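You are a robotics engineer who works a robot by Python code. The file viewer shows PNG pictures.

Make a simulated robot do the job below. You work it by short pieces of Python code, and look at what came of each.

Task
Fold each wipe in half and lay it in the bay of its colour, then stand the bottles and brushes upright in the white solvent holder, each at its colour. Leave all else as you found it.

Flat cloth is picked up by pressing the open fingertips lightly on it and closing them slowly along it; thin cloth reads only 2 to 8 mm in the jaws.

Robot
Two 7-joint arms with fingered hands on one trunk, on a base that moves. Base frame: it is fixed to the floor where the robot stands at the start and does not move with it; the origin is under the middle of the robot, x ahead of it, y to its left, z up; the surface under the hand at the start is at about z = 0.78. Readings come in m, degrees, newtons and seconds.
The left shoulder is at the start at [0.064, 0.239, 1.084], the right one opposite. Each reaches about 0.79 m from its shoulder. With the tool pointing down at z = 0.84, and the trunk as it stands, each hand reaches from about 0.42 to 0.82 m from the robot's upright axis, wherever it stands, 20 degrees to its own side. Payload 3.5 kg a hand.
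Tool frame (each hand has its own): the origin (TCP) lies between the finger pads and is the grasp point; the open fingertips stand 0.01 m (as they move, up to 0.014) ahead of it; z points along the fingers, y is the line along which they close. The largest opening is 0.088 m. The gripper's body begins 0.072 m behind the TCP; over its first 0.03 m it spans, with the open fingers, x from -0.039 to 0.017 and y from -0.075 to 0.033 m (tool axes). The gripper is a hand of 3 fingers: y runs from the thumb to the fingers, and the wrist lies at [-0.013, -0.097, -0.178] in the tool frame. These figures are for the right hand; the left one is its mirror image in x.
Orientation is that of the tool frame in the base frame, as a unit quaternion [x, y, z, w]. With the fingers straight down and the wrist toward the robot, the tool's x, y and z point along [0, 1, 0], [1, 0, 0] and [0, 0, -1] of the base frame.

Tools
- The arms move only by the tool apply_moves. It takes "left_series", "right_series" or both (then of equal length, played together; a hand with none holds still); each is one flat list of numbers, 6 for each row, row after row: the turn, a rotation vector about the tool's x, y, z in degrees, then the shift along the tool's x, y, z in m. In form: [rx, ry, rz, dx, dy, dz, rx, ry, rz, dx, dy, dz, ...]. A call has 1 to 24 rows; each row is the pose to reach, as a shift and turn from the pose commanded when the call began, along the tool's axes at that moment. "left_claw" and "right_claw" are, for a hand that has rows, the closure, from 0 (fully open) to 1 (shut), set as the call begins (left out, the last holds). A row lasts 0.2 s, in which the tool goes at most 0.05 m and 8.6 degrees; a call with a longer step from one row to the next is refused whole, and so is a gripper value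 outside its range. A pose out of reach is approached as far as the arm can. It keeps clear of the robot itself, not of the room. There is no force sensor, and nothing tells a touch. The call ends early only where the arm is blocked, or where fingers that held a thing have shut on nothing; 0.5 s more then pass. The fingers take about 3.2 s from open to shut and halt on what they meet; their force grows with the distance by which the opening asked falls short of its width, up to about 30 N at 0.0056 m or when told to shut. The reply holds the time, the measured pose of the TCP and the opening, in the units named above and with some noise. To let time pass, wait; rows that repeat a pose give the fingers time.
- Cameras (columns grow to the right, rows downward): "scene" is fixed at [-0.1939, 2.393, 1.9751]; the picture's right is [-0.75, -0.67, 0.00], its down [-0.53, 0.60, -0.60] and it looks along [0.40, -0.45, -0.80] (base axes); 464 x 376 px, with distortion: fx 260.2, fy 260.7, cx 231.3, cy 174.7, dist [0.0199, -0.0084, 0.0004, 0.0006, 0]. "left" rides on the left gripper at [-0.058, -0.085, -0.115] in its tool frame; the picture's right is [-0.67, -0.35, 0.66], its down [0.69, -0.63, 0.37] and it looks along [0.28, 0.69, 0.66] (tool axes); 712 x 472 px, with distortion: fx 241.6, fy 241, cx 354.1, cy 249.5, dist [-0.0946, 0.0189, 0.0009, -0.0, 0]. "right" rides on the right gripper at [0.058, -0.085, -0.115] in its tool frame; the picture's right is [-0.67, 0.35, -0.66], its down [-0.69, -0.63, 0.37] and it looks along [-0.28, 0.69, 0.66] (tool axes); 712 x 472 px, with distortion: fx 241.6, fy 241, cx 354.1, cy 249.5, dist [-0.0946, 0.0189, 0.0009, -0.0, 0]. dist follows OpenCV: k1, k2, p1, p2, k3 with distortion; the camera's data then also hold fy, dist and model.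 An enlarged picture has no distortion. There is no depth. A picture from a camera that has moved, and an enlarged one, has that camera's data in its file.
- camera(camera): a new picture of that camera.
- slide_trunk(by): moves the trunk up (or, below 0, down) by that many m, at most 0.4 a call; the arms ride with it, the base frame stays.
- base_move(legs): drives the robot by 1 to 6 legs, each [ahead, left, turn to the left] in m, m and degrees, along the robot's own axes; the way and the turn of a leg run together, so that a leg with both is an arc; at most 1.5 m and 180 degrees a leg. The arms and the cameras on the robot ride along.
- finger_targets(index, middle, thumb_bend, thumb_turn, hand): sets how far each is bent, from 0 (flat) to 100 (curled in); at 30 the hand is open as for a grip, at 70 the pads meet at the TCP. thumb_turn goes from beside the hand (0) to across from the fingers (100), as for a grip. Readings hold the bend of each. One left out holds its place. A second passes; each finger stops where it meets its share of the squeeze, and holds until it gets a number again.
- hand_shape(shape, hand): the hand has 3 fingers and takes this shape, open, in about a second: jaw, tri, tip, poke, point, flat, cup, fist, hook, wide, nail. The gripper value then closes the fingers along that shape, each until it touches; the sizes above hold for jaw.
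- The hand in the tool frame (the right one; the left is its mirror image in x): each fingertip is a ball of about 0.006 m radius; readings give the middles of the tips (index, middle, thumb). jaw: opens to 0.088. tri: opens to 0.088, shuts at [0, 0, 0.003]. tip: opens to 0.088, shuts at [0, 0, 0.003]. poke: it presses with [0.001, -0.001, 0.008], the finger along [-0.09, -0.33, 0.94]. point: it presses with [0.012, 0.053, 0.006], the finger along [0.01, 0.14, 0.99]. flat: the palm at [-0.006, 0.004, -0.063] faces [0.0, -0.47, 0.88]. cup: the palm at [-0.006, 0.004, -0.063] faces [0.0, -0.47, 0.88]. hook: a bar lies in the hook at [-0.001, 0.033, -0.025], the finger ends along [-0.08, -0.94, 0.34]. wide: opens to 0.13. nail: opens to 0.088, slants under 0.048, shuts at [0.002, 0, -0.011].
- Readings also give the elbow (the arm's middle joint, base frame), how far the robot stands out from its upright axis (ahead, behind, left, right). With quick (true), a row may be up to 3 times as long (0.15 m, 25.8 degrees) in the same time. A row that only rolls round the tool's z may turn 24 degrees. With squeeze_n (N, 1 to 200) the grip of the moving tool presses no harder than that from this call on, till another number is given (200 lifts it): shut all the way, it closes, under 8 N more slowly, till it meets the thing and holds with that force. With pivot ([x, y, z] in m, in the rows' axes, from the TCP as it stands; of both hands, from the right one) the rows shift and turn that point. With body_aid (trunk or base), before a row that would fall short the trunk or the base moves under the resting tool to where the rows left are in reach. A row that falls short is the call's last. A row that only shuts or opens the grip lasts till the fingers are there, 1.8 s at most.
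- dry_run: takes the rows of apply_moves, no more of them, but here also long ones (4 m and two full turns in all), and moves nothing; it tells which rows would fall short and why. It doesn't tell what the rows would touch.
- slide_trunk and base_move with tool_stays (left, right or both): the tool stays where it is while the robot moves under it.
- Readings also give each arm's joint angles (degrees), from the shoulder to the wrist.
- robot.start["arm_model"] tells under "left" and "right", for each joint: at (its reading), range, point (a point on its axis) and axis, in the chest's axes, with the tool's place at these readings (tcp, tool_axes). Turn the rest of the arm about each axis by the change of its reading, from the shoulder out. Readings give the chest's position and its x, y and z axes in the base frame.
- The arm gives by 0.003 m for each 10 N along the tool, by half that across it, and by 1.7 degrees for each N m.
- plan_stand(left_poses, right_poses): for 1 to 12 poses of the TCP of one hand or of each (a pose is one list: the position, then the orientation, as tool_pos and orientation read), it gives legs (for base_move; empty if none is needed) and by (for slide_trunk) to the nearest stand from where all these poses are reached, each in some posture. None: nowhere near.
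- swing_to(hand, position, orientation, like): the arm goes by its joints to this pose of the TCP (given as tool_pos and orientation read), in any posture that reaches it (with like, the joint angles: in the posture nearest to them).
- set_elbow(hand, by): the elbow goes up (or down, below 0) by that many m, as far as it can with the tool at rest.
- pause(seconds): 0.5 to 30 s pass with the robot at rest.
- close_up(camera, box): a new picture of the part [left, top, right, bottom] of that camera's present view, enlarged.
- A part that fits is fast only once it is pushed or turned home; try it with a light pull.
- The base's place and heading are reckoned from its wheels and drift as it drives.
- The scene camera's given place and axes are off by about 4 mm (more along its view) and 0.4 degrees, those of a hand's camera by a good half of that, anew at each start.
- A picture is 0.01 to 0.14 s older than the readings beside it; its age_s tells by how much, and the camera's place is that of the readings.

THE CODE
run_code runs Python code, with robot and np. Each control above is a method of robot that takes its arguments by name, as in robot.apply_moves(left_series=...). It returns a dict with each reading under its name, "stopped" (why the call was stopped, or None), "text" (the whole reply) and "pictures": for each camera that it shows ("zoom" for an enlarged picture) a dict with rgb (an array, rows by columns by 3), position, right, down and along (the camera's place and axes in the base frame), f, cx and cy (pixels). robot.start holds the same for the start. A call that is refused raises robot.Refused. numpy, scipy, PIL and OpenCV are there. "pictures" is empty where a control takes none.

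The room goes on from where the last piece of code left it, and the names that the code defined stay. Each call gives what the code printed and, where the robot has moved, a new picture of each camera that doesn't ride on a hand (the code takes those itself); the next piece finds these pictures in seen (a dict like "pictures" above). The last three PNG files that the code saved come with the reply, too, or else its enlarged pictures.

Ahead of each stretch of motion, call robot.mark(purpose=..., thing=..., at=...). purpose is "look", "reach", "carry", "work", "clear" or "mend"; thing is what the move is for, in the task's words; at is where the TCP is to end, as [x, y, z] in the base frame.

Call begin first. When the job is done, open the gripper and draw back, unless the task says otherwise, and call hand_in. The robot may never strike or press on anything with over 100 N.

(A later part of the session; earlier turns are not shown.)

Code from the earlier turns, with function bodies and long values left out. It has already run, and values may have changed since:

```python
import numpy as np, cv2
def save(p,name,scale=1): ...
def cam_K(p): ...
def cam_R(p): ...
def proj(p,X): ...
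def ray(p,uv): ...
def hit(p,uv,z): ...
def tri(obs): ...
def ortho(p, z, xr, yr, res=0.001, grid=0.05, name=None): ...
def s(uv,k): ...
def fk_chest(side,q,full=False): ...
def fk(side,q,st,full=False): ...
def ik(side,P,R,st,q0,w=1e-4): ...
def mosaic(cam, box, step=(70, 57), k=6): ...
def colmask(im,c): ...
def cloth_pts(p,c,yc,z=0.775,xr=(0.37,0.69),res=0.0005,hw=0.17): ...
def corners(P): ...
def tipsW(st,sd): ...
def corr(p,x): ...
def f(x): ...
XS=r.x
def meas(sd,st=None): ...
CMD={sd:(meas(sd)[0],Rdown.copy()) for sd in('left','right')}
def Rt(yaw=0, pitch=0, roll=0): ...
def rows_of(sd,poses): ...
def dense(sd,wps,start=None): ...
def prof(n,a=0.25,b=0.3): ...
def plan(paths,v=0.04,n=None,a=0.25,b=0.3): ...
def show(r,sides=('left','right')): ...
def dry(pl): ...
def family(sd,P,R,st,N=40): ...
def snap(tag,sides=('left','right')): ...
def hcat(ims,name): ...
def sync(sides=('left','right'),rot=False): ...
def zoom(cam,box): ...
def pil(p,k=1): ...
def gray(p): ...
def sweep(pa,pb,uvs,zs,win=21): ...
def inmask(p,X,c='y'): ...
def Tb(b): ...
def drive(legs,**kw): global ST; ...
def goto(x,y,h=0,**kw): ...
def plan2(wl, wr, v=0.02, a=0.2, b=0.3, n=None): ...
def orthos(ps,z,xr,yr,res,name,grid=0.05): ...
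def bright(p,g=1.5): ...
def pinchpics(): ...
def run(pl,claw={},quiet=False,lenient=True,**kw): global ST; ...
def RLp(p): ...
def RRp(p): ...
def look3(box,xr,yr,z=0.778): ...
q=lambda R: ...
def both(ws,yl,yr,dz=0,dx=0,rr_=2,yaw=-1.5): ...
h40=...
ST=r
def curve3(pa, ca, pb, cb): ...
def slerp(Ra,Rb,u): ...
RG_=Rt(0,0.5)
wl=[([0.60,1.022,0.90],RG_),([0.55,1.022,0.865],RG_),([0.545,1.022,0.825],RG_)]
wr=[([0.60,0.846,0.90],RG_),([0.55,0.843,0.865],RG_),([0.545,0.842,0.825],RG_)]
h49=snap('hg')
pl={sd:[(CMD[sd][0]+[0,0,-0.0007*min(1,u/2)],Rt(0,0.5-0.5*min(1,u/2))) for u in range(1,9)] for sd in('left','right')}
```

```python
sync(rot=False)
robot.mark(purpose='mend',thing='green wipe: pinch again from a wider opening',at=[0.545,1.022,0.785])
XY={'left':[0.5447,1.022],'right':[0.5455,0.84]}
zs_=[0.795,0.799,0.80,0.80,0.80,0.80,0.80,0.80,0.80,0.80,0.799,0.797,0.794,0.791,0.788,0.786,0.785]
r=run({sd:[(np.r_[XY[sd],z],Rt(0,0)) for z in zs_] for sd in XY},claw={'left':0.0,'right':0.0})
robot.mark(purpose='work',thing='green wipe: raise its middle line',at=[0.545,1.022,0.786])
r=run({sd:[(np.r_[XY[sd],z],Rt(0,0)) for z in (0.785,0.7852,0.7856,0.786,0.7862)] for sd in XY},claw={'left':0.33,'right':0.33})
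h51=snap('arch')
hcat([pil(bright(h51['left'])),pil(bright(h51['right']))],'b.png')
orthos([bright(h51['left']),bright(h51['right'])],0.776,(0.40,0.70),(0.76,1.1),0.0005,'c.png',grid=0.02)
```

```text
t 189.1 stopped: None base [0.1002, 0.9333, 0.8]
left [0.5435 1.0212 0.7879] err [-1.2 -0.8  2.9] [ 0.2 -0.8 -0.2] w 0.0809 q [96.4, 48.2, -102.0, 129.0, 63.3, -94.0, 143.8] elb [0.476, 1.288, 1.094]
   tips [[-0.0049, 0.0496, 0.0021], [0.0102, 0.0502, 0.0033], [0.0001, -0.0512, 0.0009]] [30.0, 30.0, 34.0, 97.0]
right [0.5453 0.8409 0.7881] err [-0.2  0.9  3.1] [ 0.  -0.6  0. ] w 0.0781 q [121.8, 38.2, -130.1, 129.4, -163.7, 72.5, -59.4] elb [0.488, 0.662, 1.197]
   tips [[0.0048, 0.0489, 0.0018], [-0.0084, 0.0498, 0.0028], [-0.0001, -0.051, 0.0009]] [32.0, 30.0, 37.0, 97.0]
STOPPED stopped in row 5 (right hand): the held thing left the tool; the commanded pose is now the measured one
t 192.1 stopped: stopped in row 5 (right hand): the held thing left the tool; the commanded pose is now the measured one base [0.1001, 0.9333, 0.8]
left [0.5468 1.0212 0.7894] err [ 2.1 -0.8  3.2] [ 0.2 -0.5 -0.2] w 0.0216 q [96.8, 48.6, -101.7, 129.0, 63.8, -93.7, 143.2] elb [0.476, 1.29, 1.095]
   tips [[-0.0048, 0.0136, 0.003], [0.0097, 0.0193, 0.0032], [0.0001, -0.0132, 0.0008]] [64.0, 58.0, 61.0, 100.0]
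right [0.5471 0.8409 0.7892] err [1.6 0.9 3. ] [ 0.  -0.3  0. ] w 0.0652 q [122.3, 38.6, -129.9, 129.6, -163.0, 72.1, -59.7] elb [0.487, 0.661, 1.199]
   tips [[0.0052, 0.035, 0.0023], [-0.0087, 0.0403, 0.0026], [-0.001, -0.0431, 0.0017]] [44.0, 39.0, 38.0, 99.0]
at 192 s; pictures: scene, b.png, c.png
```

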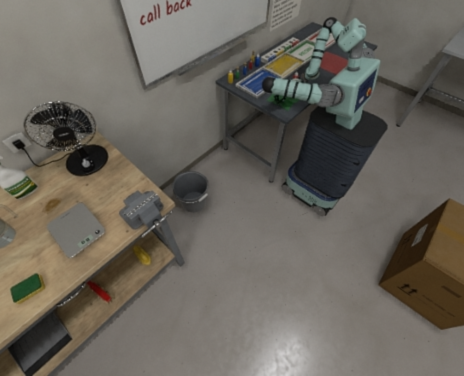

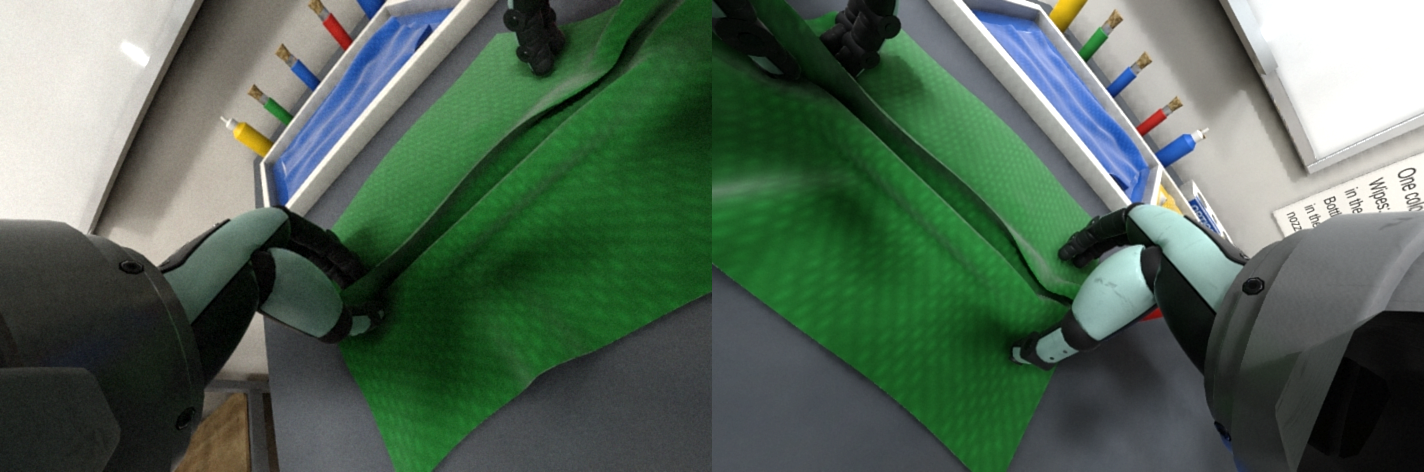

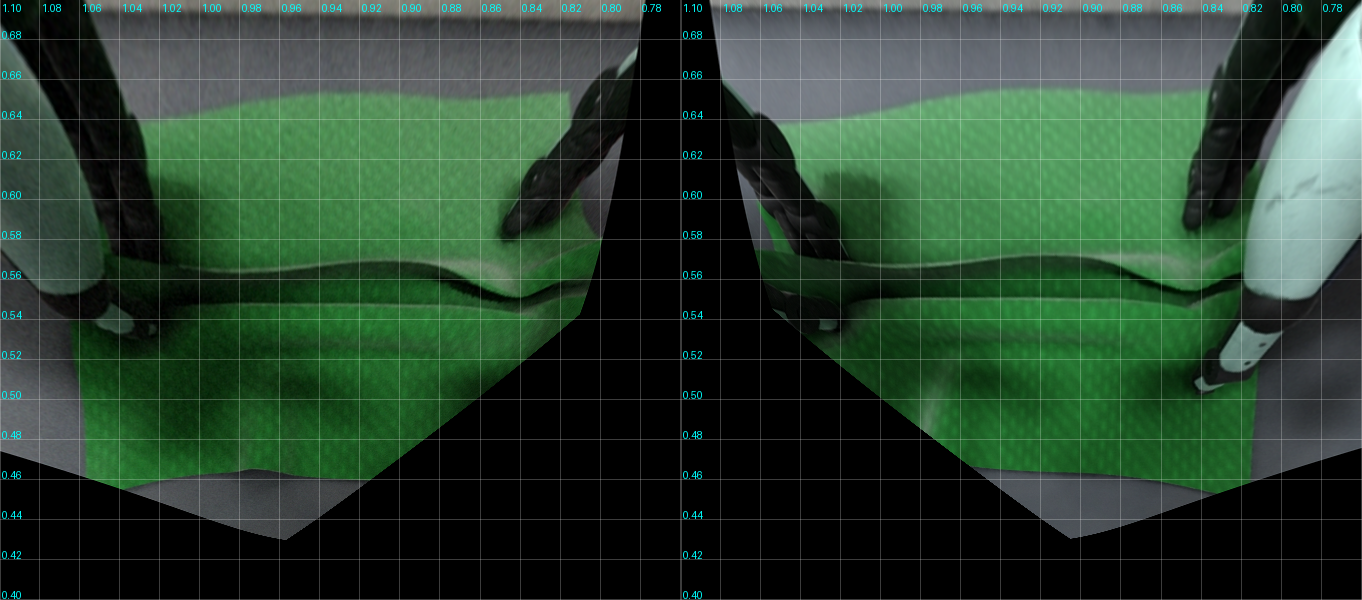

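```python
robot.mark(purpose='work',thing='green wipe: pinch its middle line',at=[0.546,1.022,0.788])
pl={'left':[(np.array([0.546,1.0212,0.7882]),Rt(0,0))]*2,'right':[(np.array([0.5455,0.841,0.7882]),Rt(0,0))]*2}
r=run(pl,claw={'left':0.975,'right':0.975})
h52=pinchpics()
```

```text
t 193.1 stopped: None base [0.1003, 0.9333, 0.8]
left [0.5454 1.0205 0.7887] err [-0.6 -0.7  0.5] [-0.2 -0.2 -0.2] w 0.0104 q [96.6, 48.7, -101.6, 129.1, 63.6, -93.2, 143.1] elb [0.476, 1.29, 1.095]
   tips [[-0.005, 0.0063, 0.0009], [0.0089, 0.01, 0.0015], [0.002, -0.0012, -0.0019]] [71.0, 68.0, 68.0, 100.0]
right [0.5463 0.8409 0.7895] err [ 0.8 -0.1  1.3] [ 0.1 -0.4  0. ] w 0.0594 q [122.3, 38.4, -130.0, 129.8, -163.3, 72.5, -59.6] elb [0.487, 0.662, 1.199]
   tips [[0.0052, 0.035, 0.0023], [-0.0088, 0.0375, 0.0031], [-0.0001, -0.0365, 0.0025]] [44.0, 42.0, 43.0, 99.0]
at 193 s; pictures: scene, b.png, a.png, c.png
```

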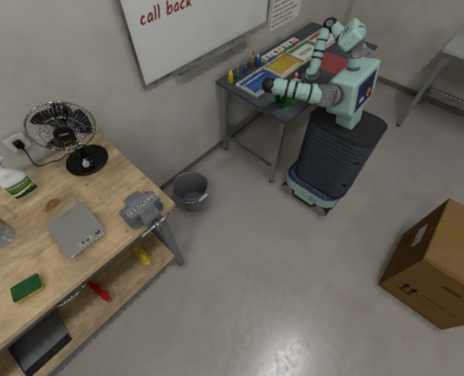

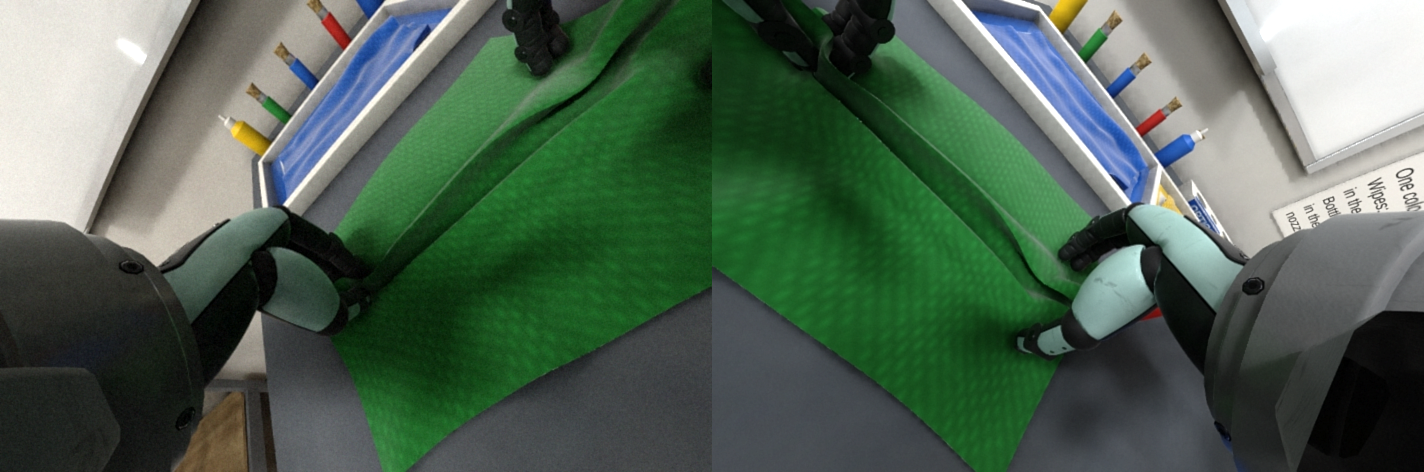

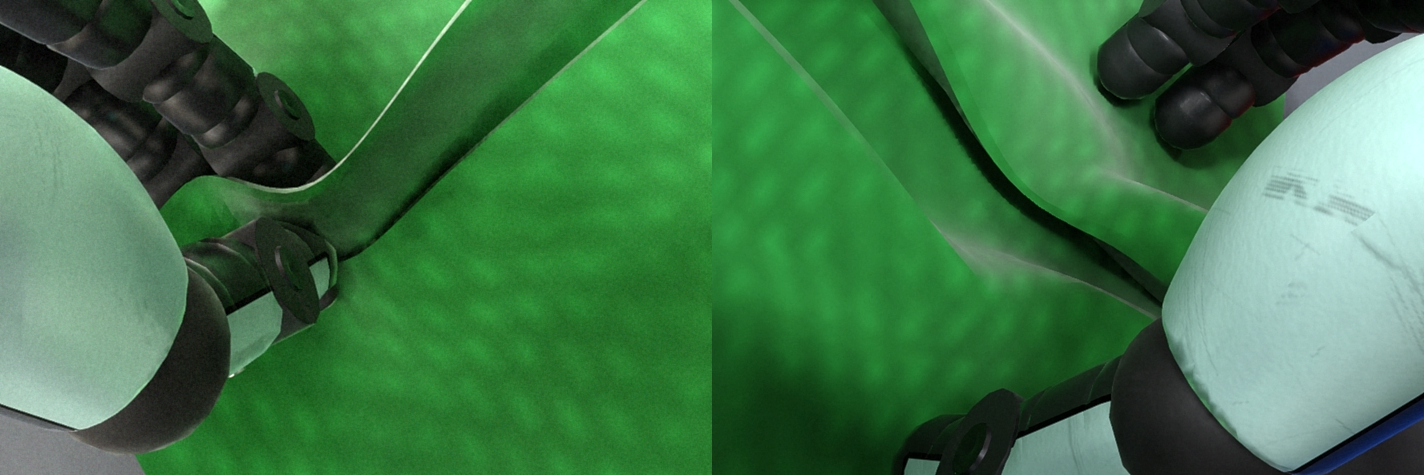

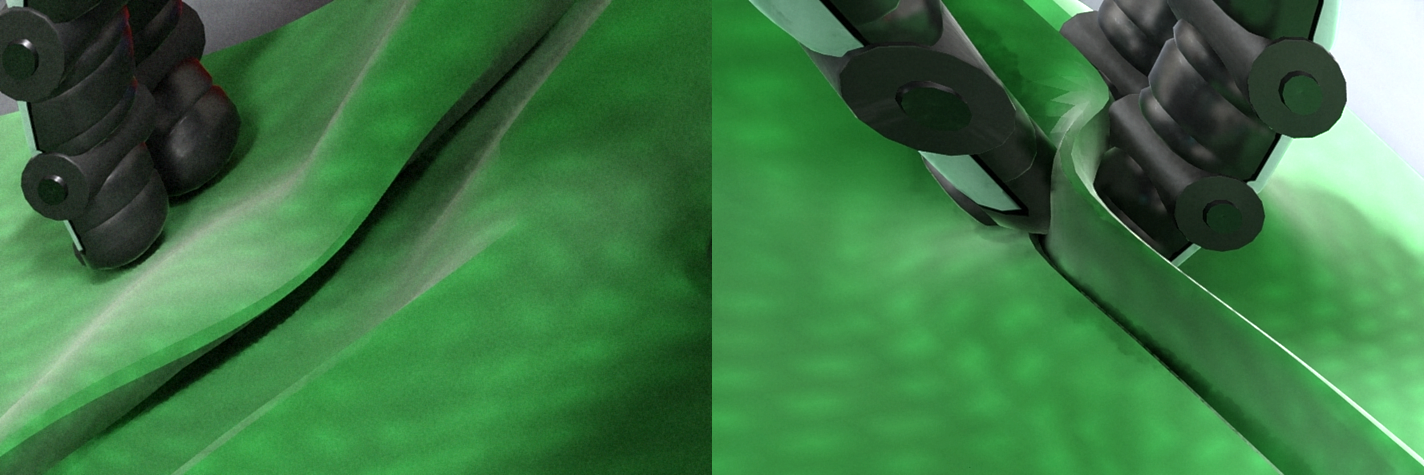

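```python
h53=snap('arch2')
orthos([bright(h53['left']),bright(h53['right'])],0.777,(0.42,0.68),(0.78,1.09),0.00044,'c.png',grid=0.02)
za=zoom('left',[500,0,680,160]); zb=zoom('right',[250,190,400,340])
hcat([pil(bright(za,1.6)),pil(bright(zb,1.6))],'a.png')
print(za['position'],zb['position'])
save(bright(corr(zoom('scene',[268,82,308,114]),XS),1.7),'b.png',2)
```

```text
[0.4592 0.9638 0.9027] [0.4603 0.8994 0.9039]
at 193 s; pictures: c.png, a.png, b.png
```

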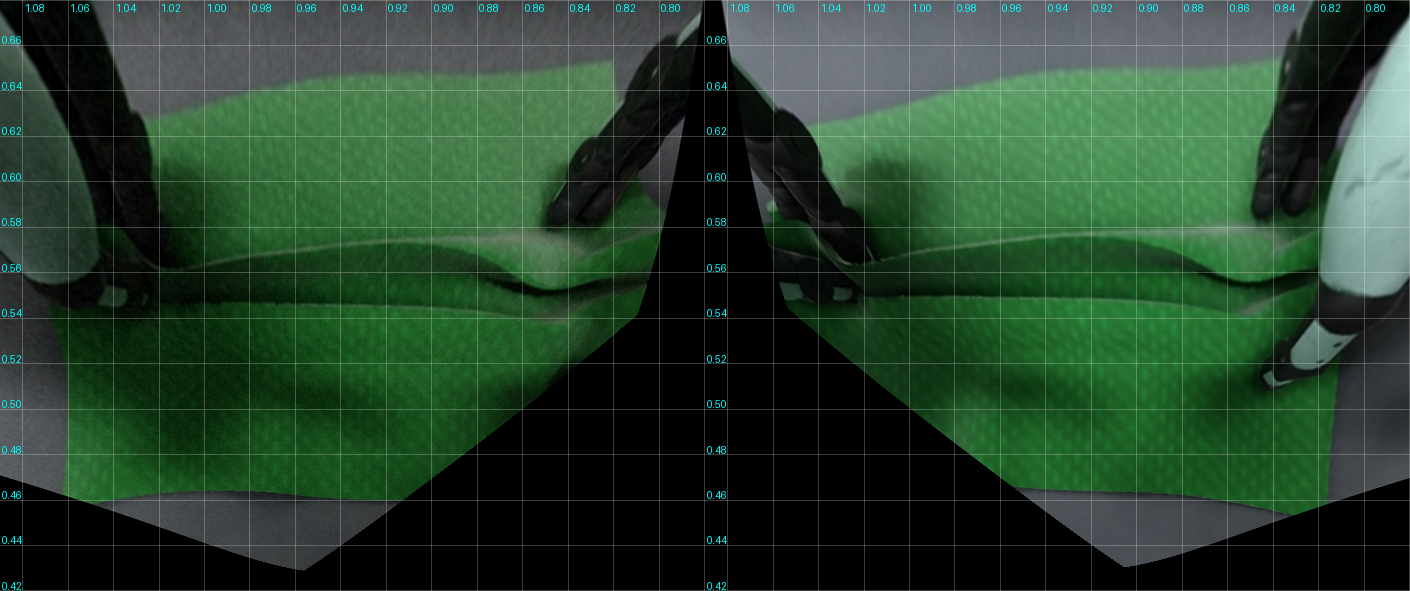

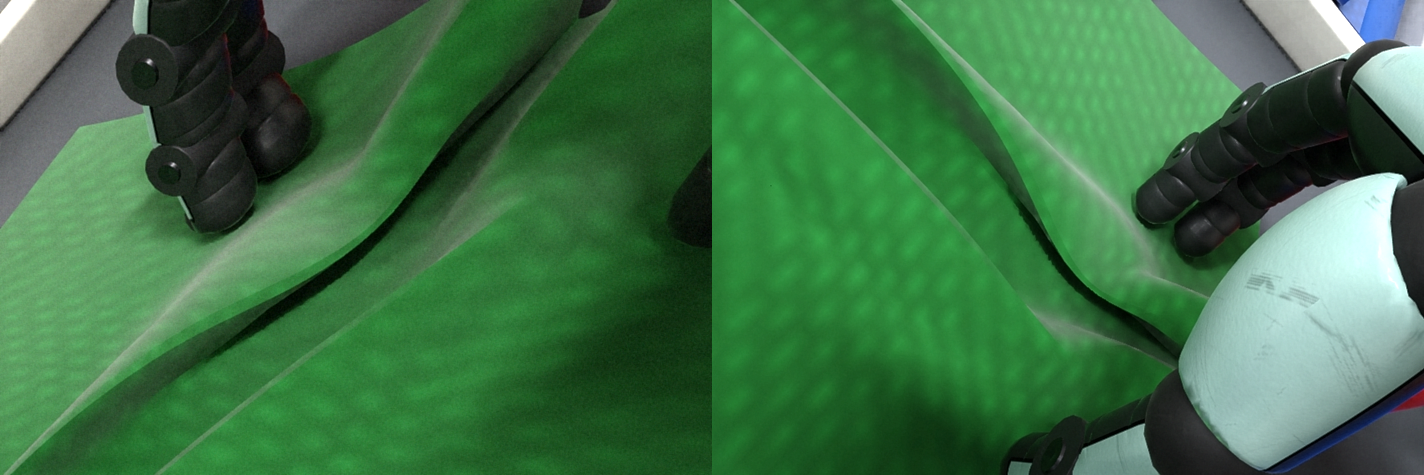

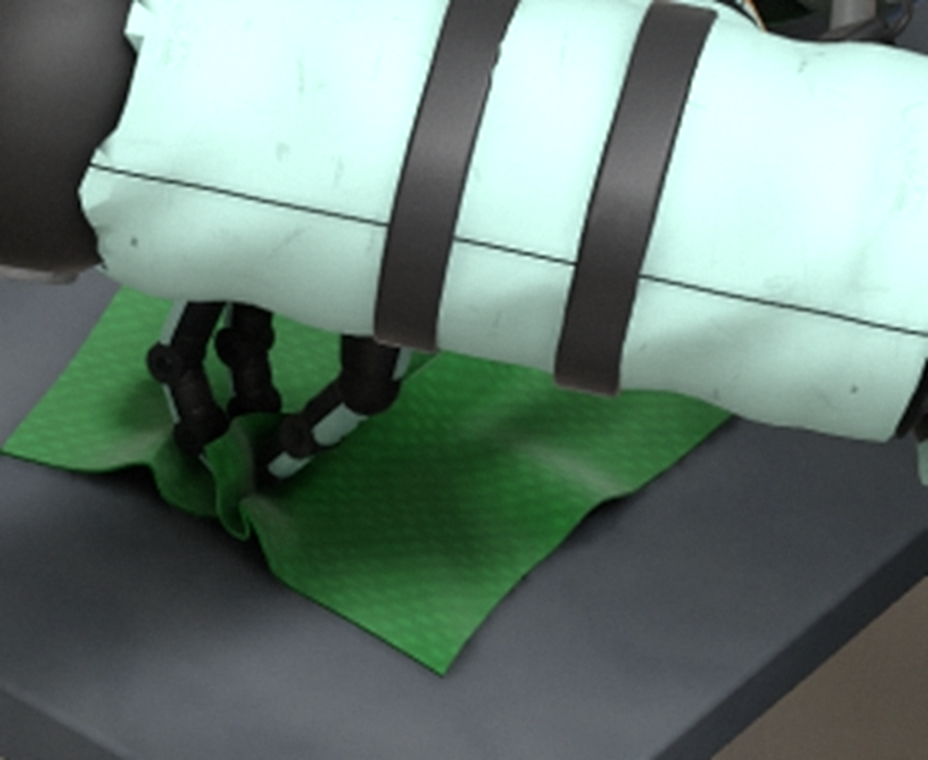

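```python
import inspect
print(ST['text'] if 'text' in ST else ST)
pinchpics()
```

```text
time: 193.1
left_tool_pos: [0.5454, 1.0205, 0.7887]
left_orientation: [0.708, 0.706, 0.0, 0.002]
left_grip_width: 0.0104
left_shape: jaw
left_bend: [71.0, 68.0, 68.0, 100.0]
left_fingertips: [[-0.005, 0.0063, 0.0009], [0.0089, 0.01, 0.0015], [0.002, -0.0012, -0.0019]]
left_joint angles: [96.6, 48.7, -101.6, 129.1, 63.6, -93.2, 143.1]
left_elbow: [0.476, 1.29, 1.095]
right_tool_pos: [0.5463, 0.8409, 0.7895]
right_orientation: [0.707, 0.707, 0.003, 0.002]
right_grip_width: 0.0594
right_shape: jaw
right_bend: [44.0, 42.0, 43.0, 99.0]
right_fingertips: [[0.0052, 0.035, 0.0023], [-0.0088, 0.0375, 0.0031], [-0.0001, -0.0365, 0.0025]]
right_joint angles: [122.3, 38.4, -130.0, 129.8, -163.3, 72.5, -59.6]
right_elbow: [0.487, 0.662, 1.199]
left joints allow a turn about the tool's z of: [230.0, -20.0]
right joints allow a turn about the tool's z of: [310.0, 0.0]
trunk travel left (down, up): [-0.165, 0.29]
robot x, y, heading: [0.1003, 0.9333, 0.8]
stands out: [0.5, 0.24, 0.42, 0.34]
chest position: [0.1436, 0.9325, 1.0834]
chest axes: [[0.9746, 0.012, -0.2235], [-0.0123, 0.9999, 0.0], [0.2235, 0.0027, 0.9747]]
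at 193 s; pictures: b.png, a.png, c.png
```

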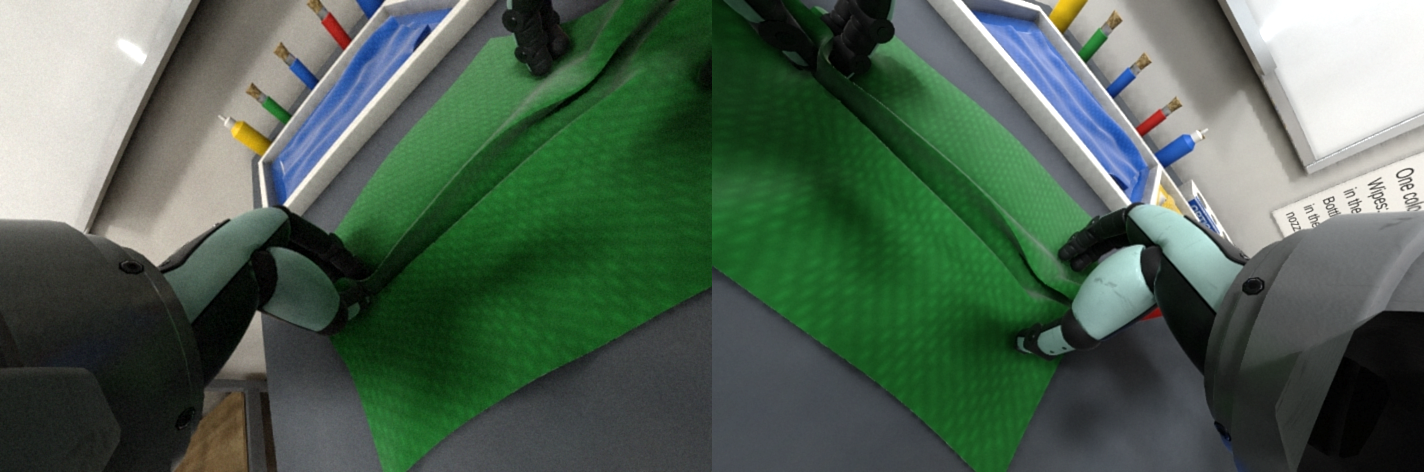

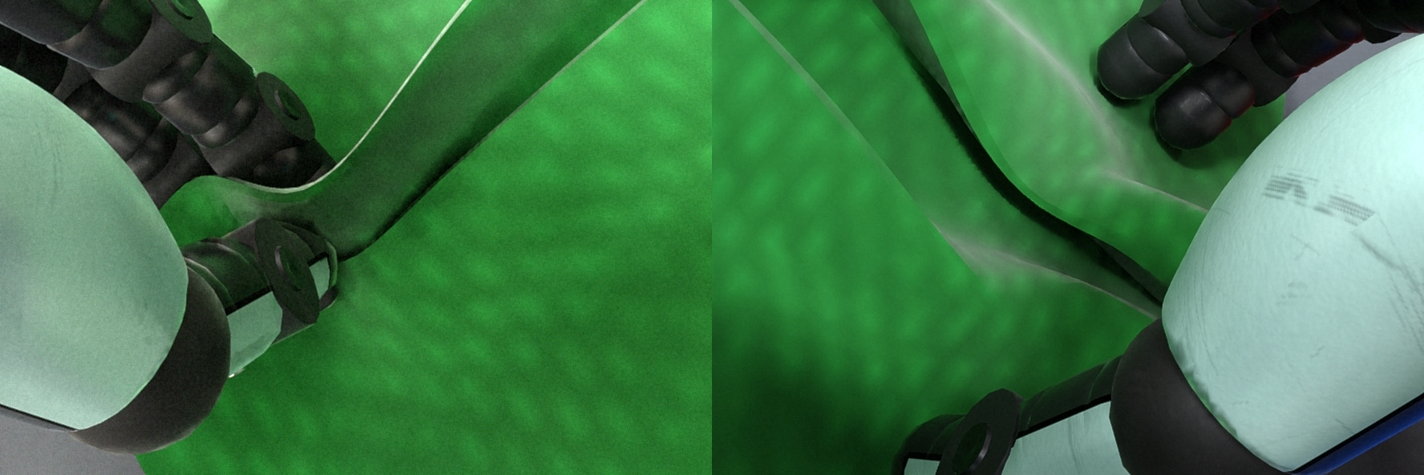

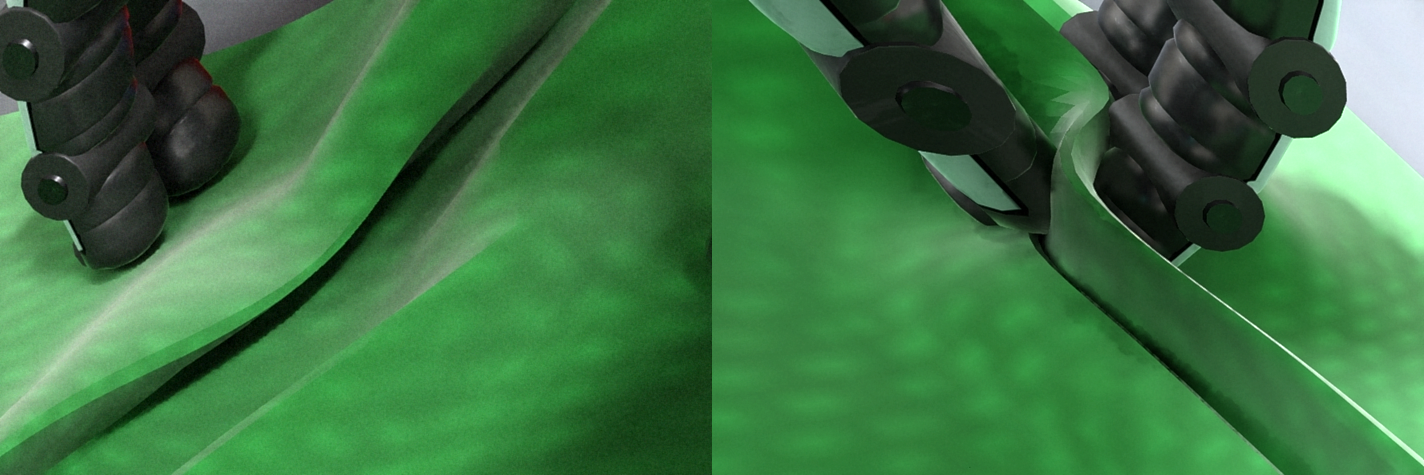

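```python
print(CMD)
P,R=CMD['right']
robot.mark(purpose='reach',thing='green wipe',at=[0.546,0.841,0.788])
pl={'right':[(np.array([P[0],P[1],0.788]),R)]*10}
r=run(pl,claw={'right':0.97})
h=pinchpics()
```

```text
{'left': (array([0.546 , 1.0212, 0.7882]), array([[ 0.,  1.,  0.],
       [ 1.,  0.,  0.],
       [ 0.,  0., -1.]])), 'right': (array([0.5455, 0.841 , 0.7882]), array([[ 0.,  1.,  0.],
       [ 1.,  0.,  0.],
       [ 0.,  0., -1.]]))}
t 195.8 stopped: None base [0.1002, 0.9333, 0.8]
right [0.5449 0.8412 0.7892] err [-0.6  0.2  1.2] [ 0.1 -0.2  0.2] w 0.058 q [122.2, 38.5, -129.9, 129.8, -163.3, 72.3, -59.6] elb [0.487, 0.661, 1.199]
   tips [[0.0052, 0.035, 0.0023], [-0.0083, 0.0337, 0.0026], [-0.0009, -0.0368, 0.0023]] [44.0, 44.0, 43.0, 99.0]
at 196 s; pictures: scene, b.png, a.png, c.png
```

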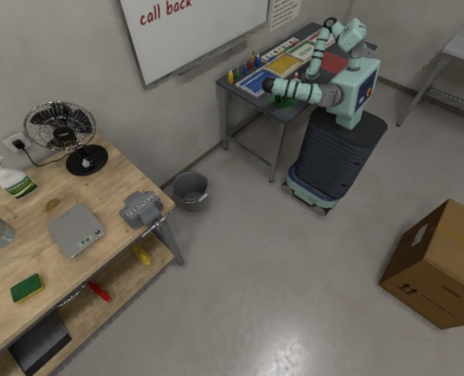

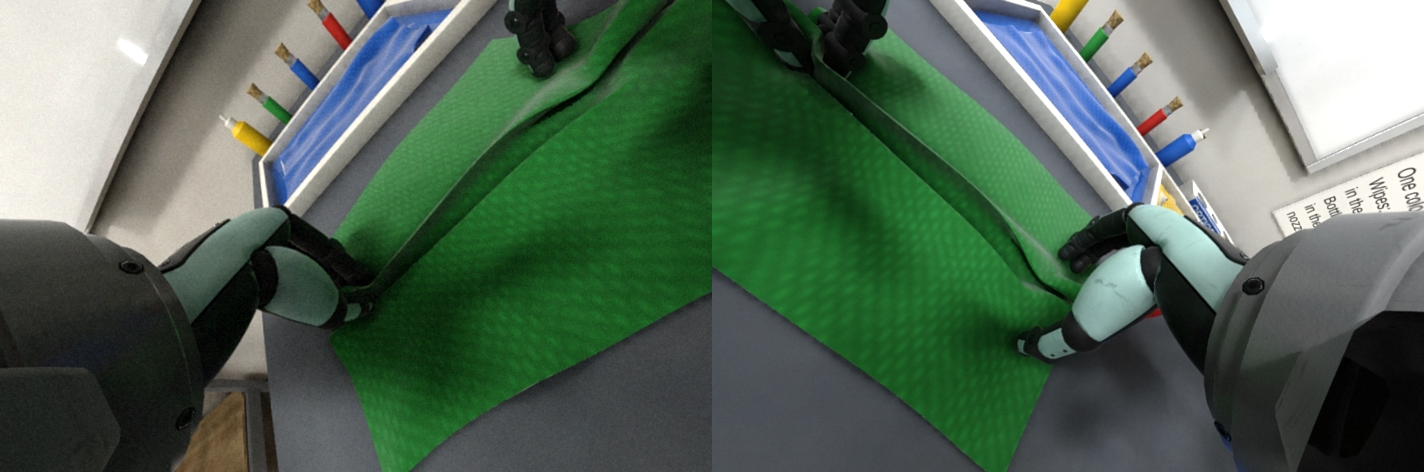

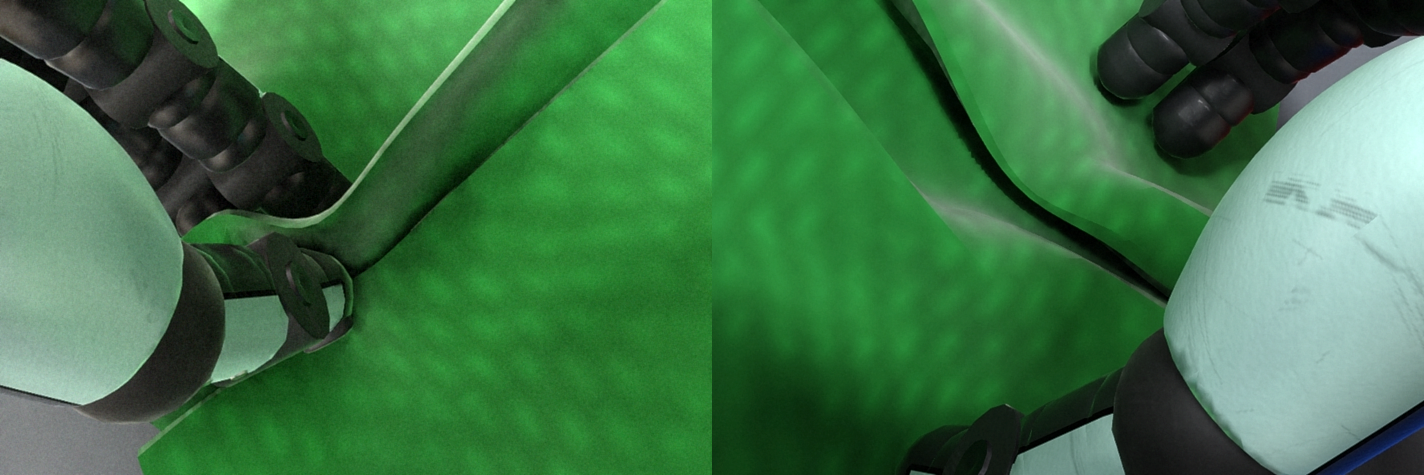

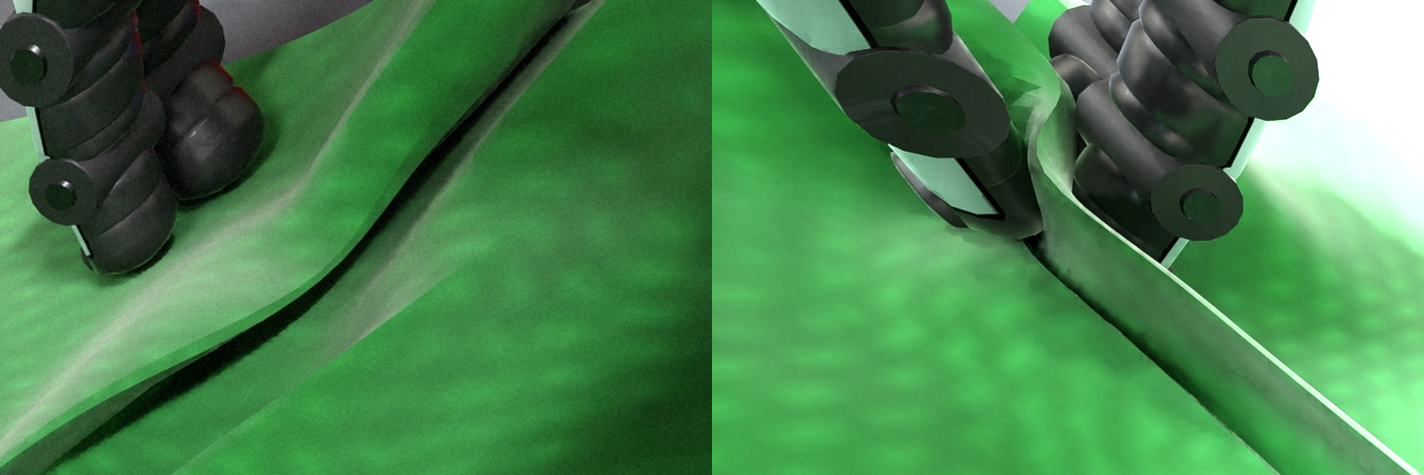

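```python
P,R=CMD['right']
robot.mark(purpose='reach',thing='green wipe',at=[0.546,0.841,0.790])
zs=[0.789,0.790,0.7903,0.7903,0.7903,0.7903]
pl={'right':[(np.array([P[0],P[1],z]),R) for z in zs]}
r=run(pl,claw={'right':0.975})
print(ST['left_grip_width'],ST['left_fingertips'])
h=pinchpics()
```

```text
t 197.4 stopped: None base [0.1003, 0.9333, 0.8]
right [0.5457 0.8412 0.7901] err [ 0.2  0.2 -0.2] [ 0.1 -0.1  0. ] w 0.0577 q [122.4, 38.6, -129.8, 129.8, -162.8, 72.1, -59.8] elb [0.487, 0.661, 1.1999]
   tips [[0.0052, 0.035, 0.0023], [-0.0096, 0.0361, 0.0037], [0.0002, -0.036, 0.0021]] [44.0, 42.0, 44.0, 99.0]
0.0006 [[-0.0048, 0.0041, 0.0036], [0.0095, 0.0096, 0.0036], [0.0023, -0.0052, 0.0023]]
at 199 s; pictures: scene, b.png, a.png, c.png
```

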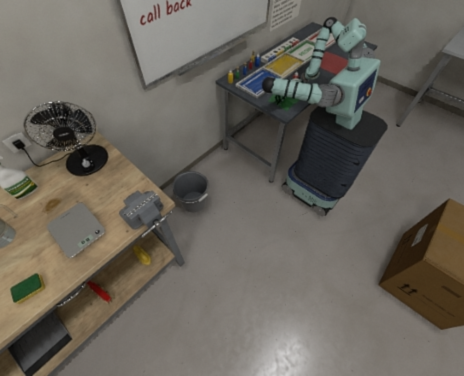

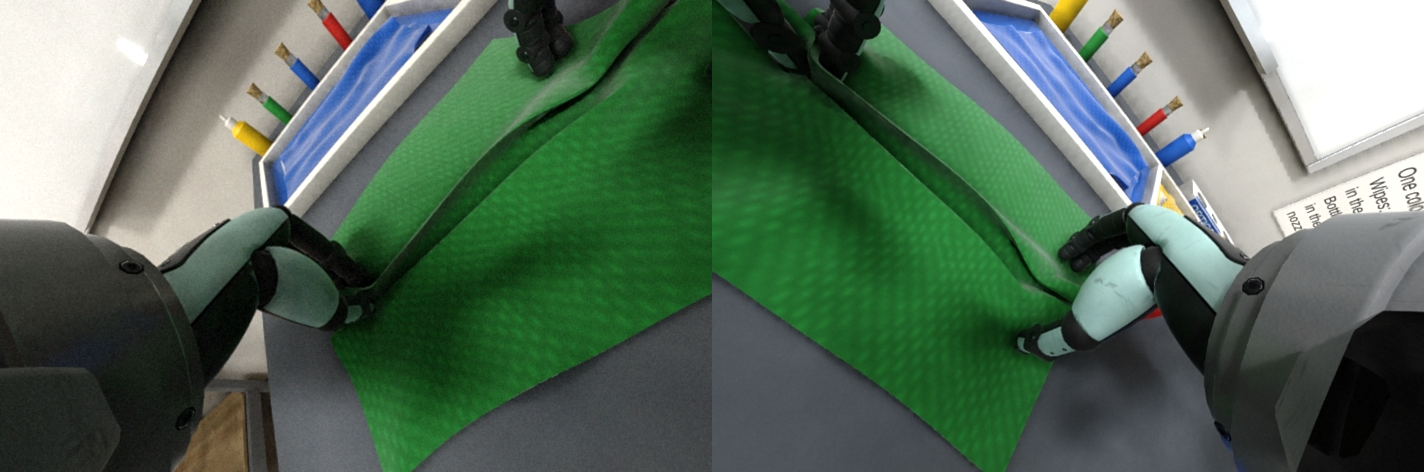

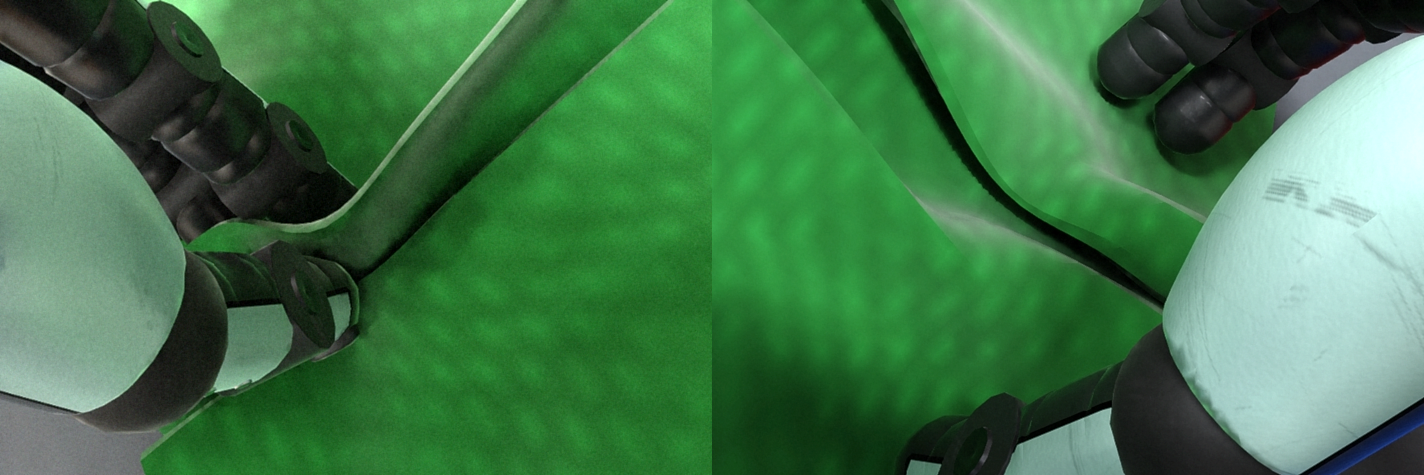

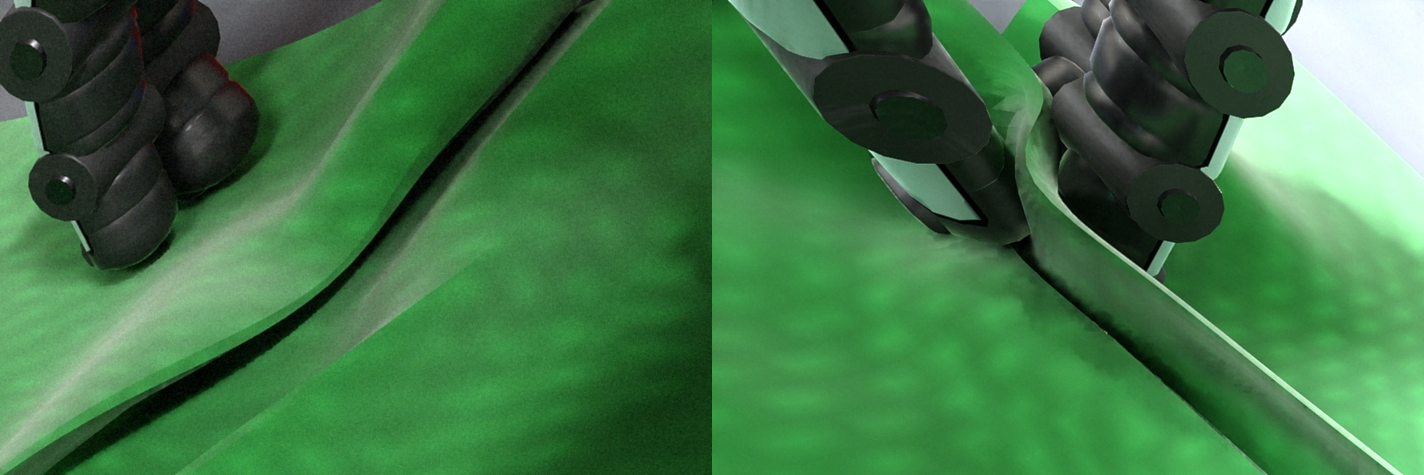

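```python
P,R=CMD['right']
robot.mark(purpose='mend',thing='green wipe',at=[0.546,0.841,0.7895])
r=run({'right':[(np.array([P[0],P[1],0.7897]),R)]*1},claw={'right':0.27})
r=run({'right':[(np.array([P[0],P[1],z]),R) for z in [0.7895,0.7893,0.7893,0.7893,0.7893,0.7893,0.7893,0.789,0.789,0.7888,0.7888,0.7888]]},claw={'right':0.975})
h=pinchpics()
```

```text
t 199.6 stopped: None base [0.1002, 0.9333, 0.8]
right [0.5455 0.8412 0.7899] err [0.  0.2 0.2] [ 0.1 -0.1  0. ] w 0.0622 q [122.3, 38.6, -129.8, 129.8, -162.8, 72.0, -59.8] elb [0.487, 0.661, 1.1999]
   tips [[0.0048, 0.0379, 0.0028], [-0.009, 0.0376, 0.0023], [0.0002, -0.0385, 0.0017]] [41.0, 41.0, 42.0, 99.0]
t 204.7 stopped: None base [0.1002, 0.9333, 0.8]
right [0.5457 0.8414 0.7906] err [0.2 0.4 1.8] [ 0.1 -0.1  0. ] w 0.0 q [122.4, 38.7, -129.8, 129.8, -162.7, 72.0, -59.8] elb [0.487, 0.661, 1.1999]
   tips [[0.0047, 0.0037, 0.0037], [-0.0094, 0.0066, 0.003], [0.0001, -0.0086, 0.0036]] [69.0, 69.0, 69.0, 100.0]
at 205 s; pictures: scene, b.png, a.png, c.png
```

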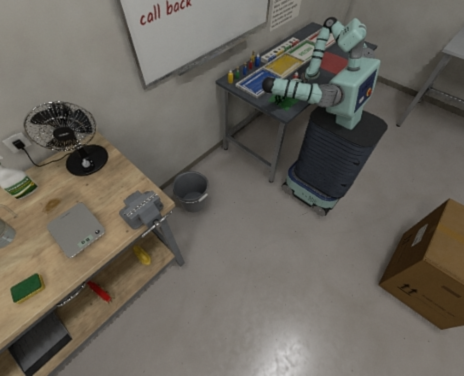

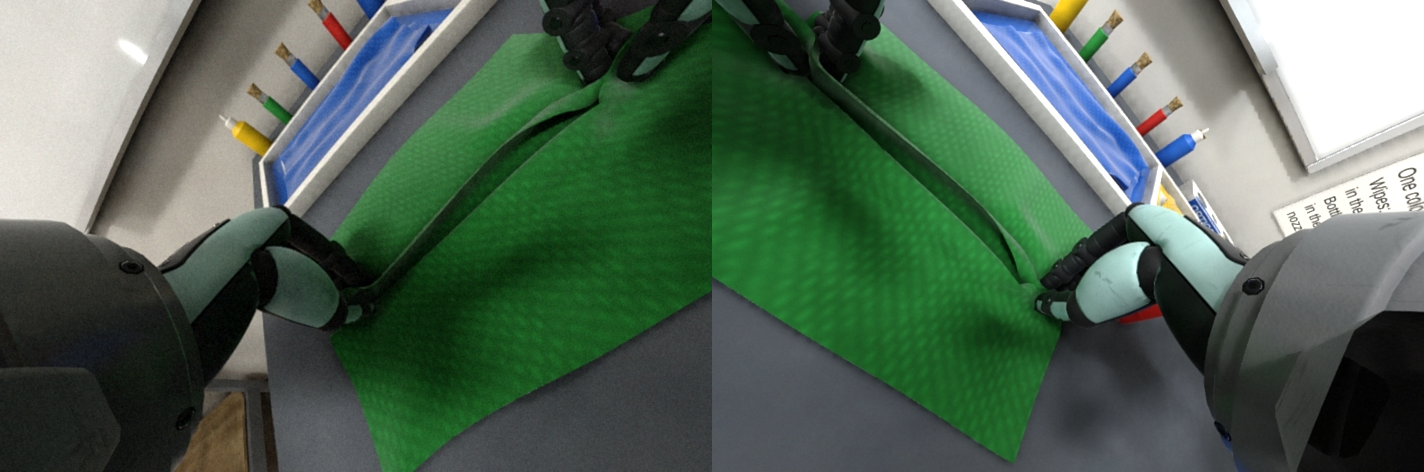

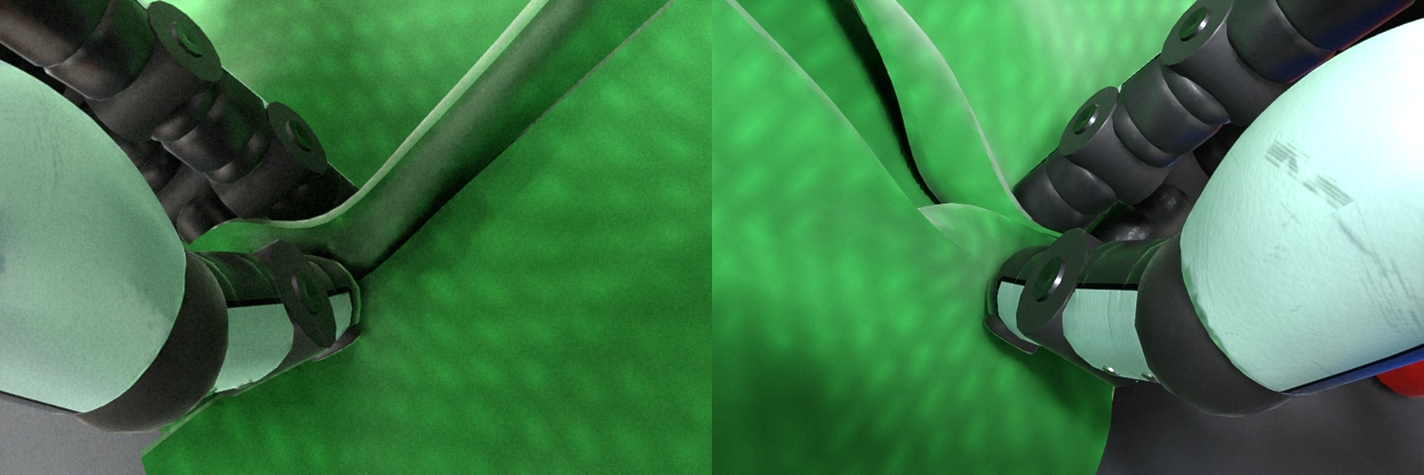

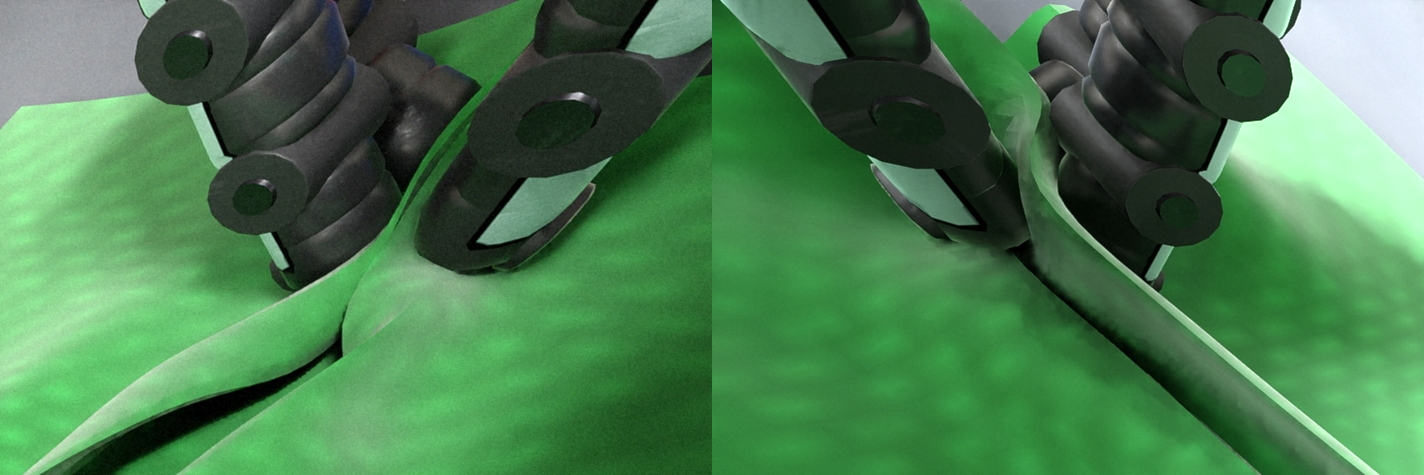

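```python
PL,RL=CMD['left'];PR,RR=CMD['right']
robot.mark(purpose='work',thing='green wipe (fold)',at=[0.546,0.93,0.93])
pl=plan2([(PL+[0,-0.001,0.03],None),(np.array([0.546,1.019,0.935]),None)],[(PR+[0,0.001,0.03],None),(np.array([0.546,0.843,0.935]),None)],v=0.02)
r=run(pl)
h=snap('lift')
hcat([pil(bright(h['left'])),pil(bright(h['right']))],'b.png')
zs=zoom('scene',[250,60,330,125]); save(bright(zs),'a.png',2)
```

```text
t 207.3 stopped: None base [0.1002, 0.9333, 0.8]
left [0.5448 1.0191 0.9346] err [-1.2  0.1 -0.4] [-0.2 -0.1 -0.2] w 0.0006 q [115.7, 58.7, -91.2, 134.9, 91.2, -94.7, 134.8] elb [0.446, 1.307, 1.2]
   tips [[-0.0048, 0.0041, 0.0036], [0.0095, 0.0096, 0.0036], [0.0012, -0.0055, 0.0025]] [70.0, 68.0, 69.0, 100.0]
right [0.5456 0.8425 0.9344] err [-0.4 -0.5 -0.6] [0.2 0.  0. ] w 0.0 q [144.5, 53.1, -123.9, 135.7, -133.0, 65.5, -78.7] elb [0.412, 0.615, 1.304]
   tips [[0.0047, 0.0037, 0.0037], [-0.0094, 0.0066, 0.003], [0.0001, -0.0086, 0.0036]] [70.0, 69.0, 69.0, 100.0]
at 208 s; pictures: scene, b.png, a.png
```

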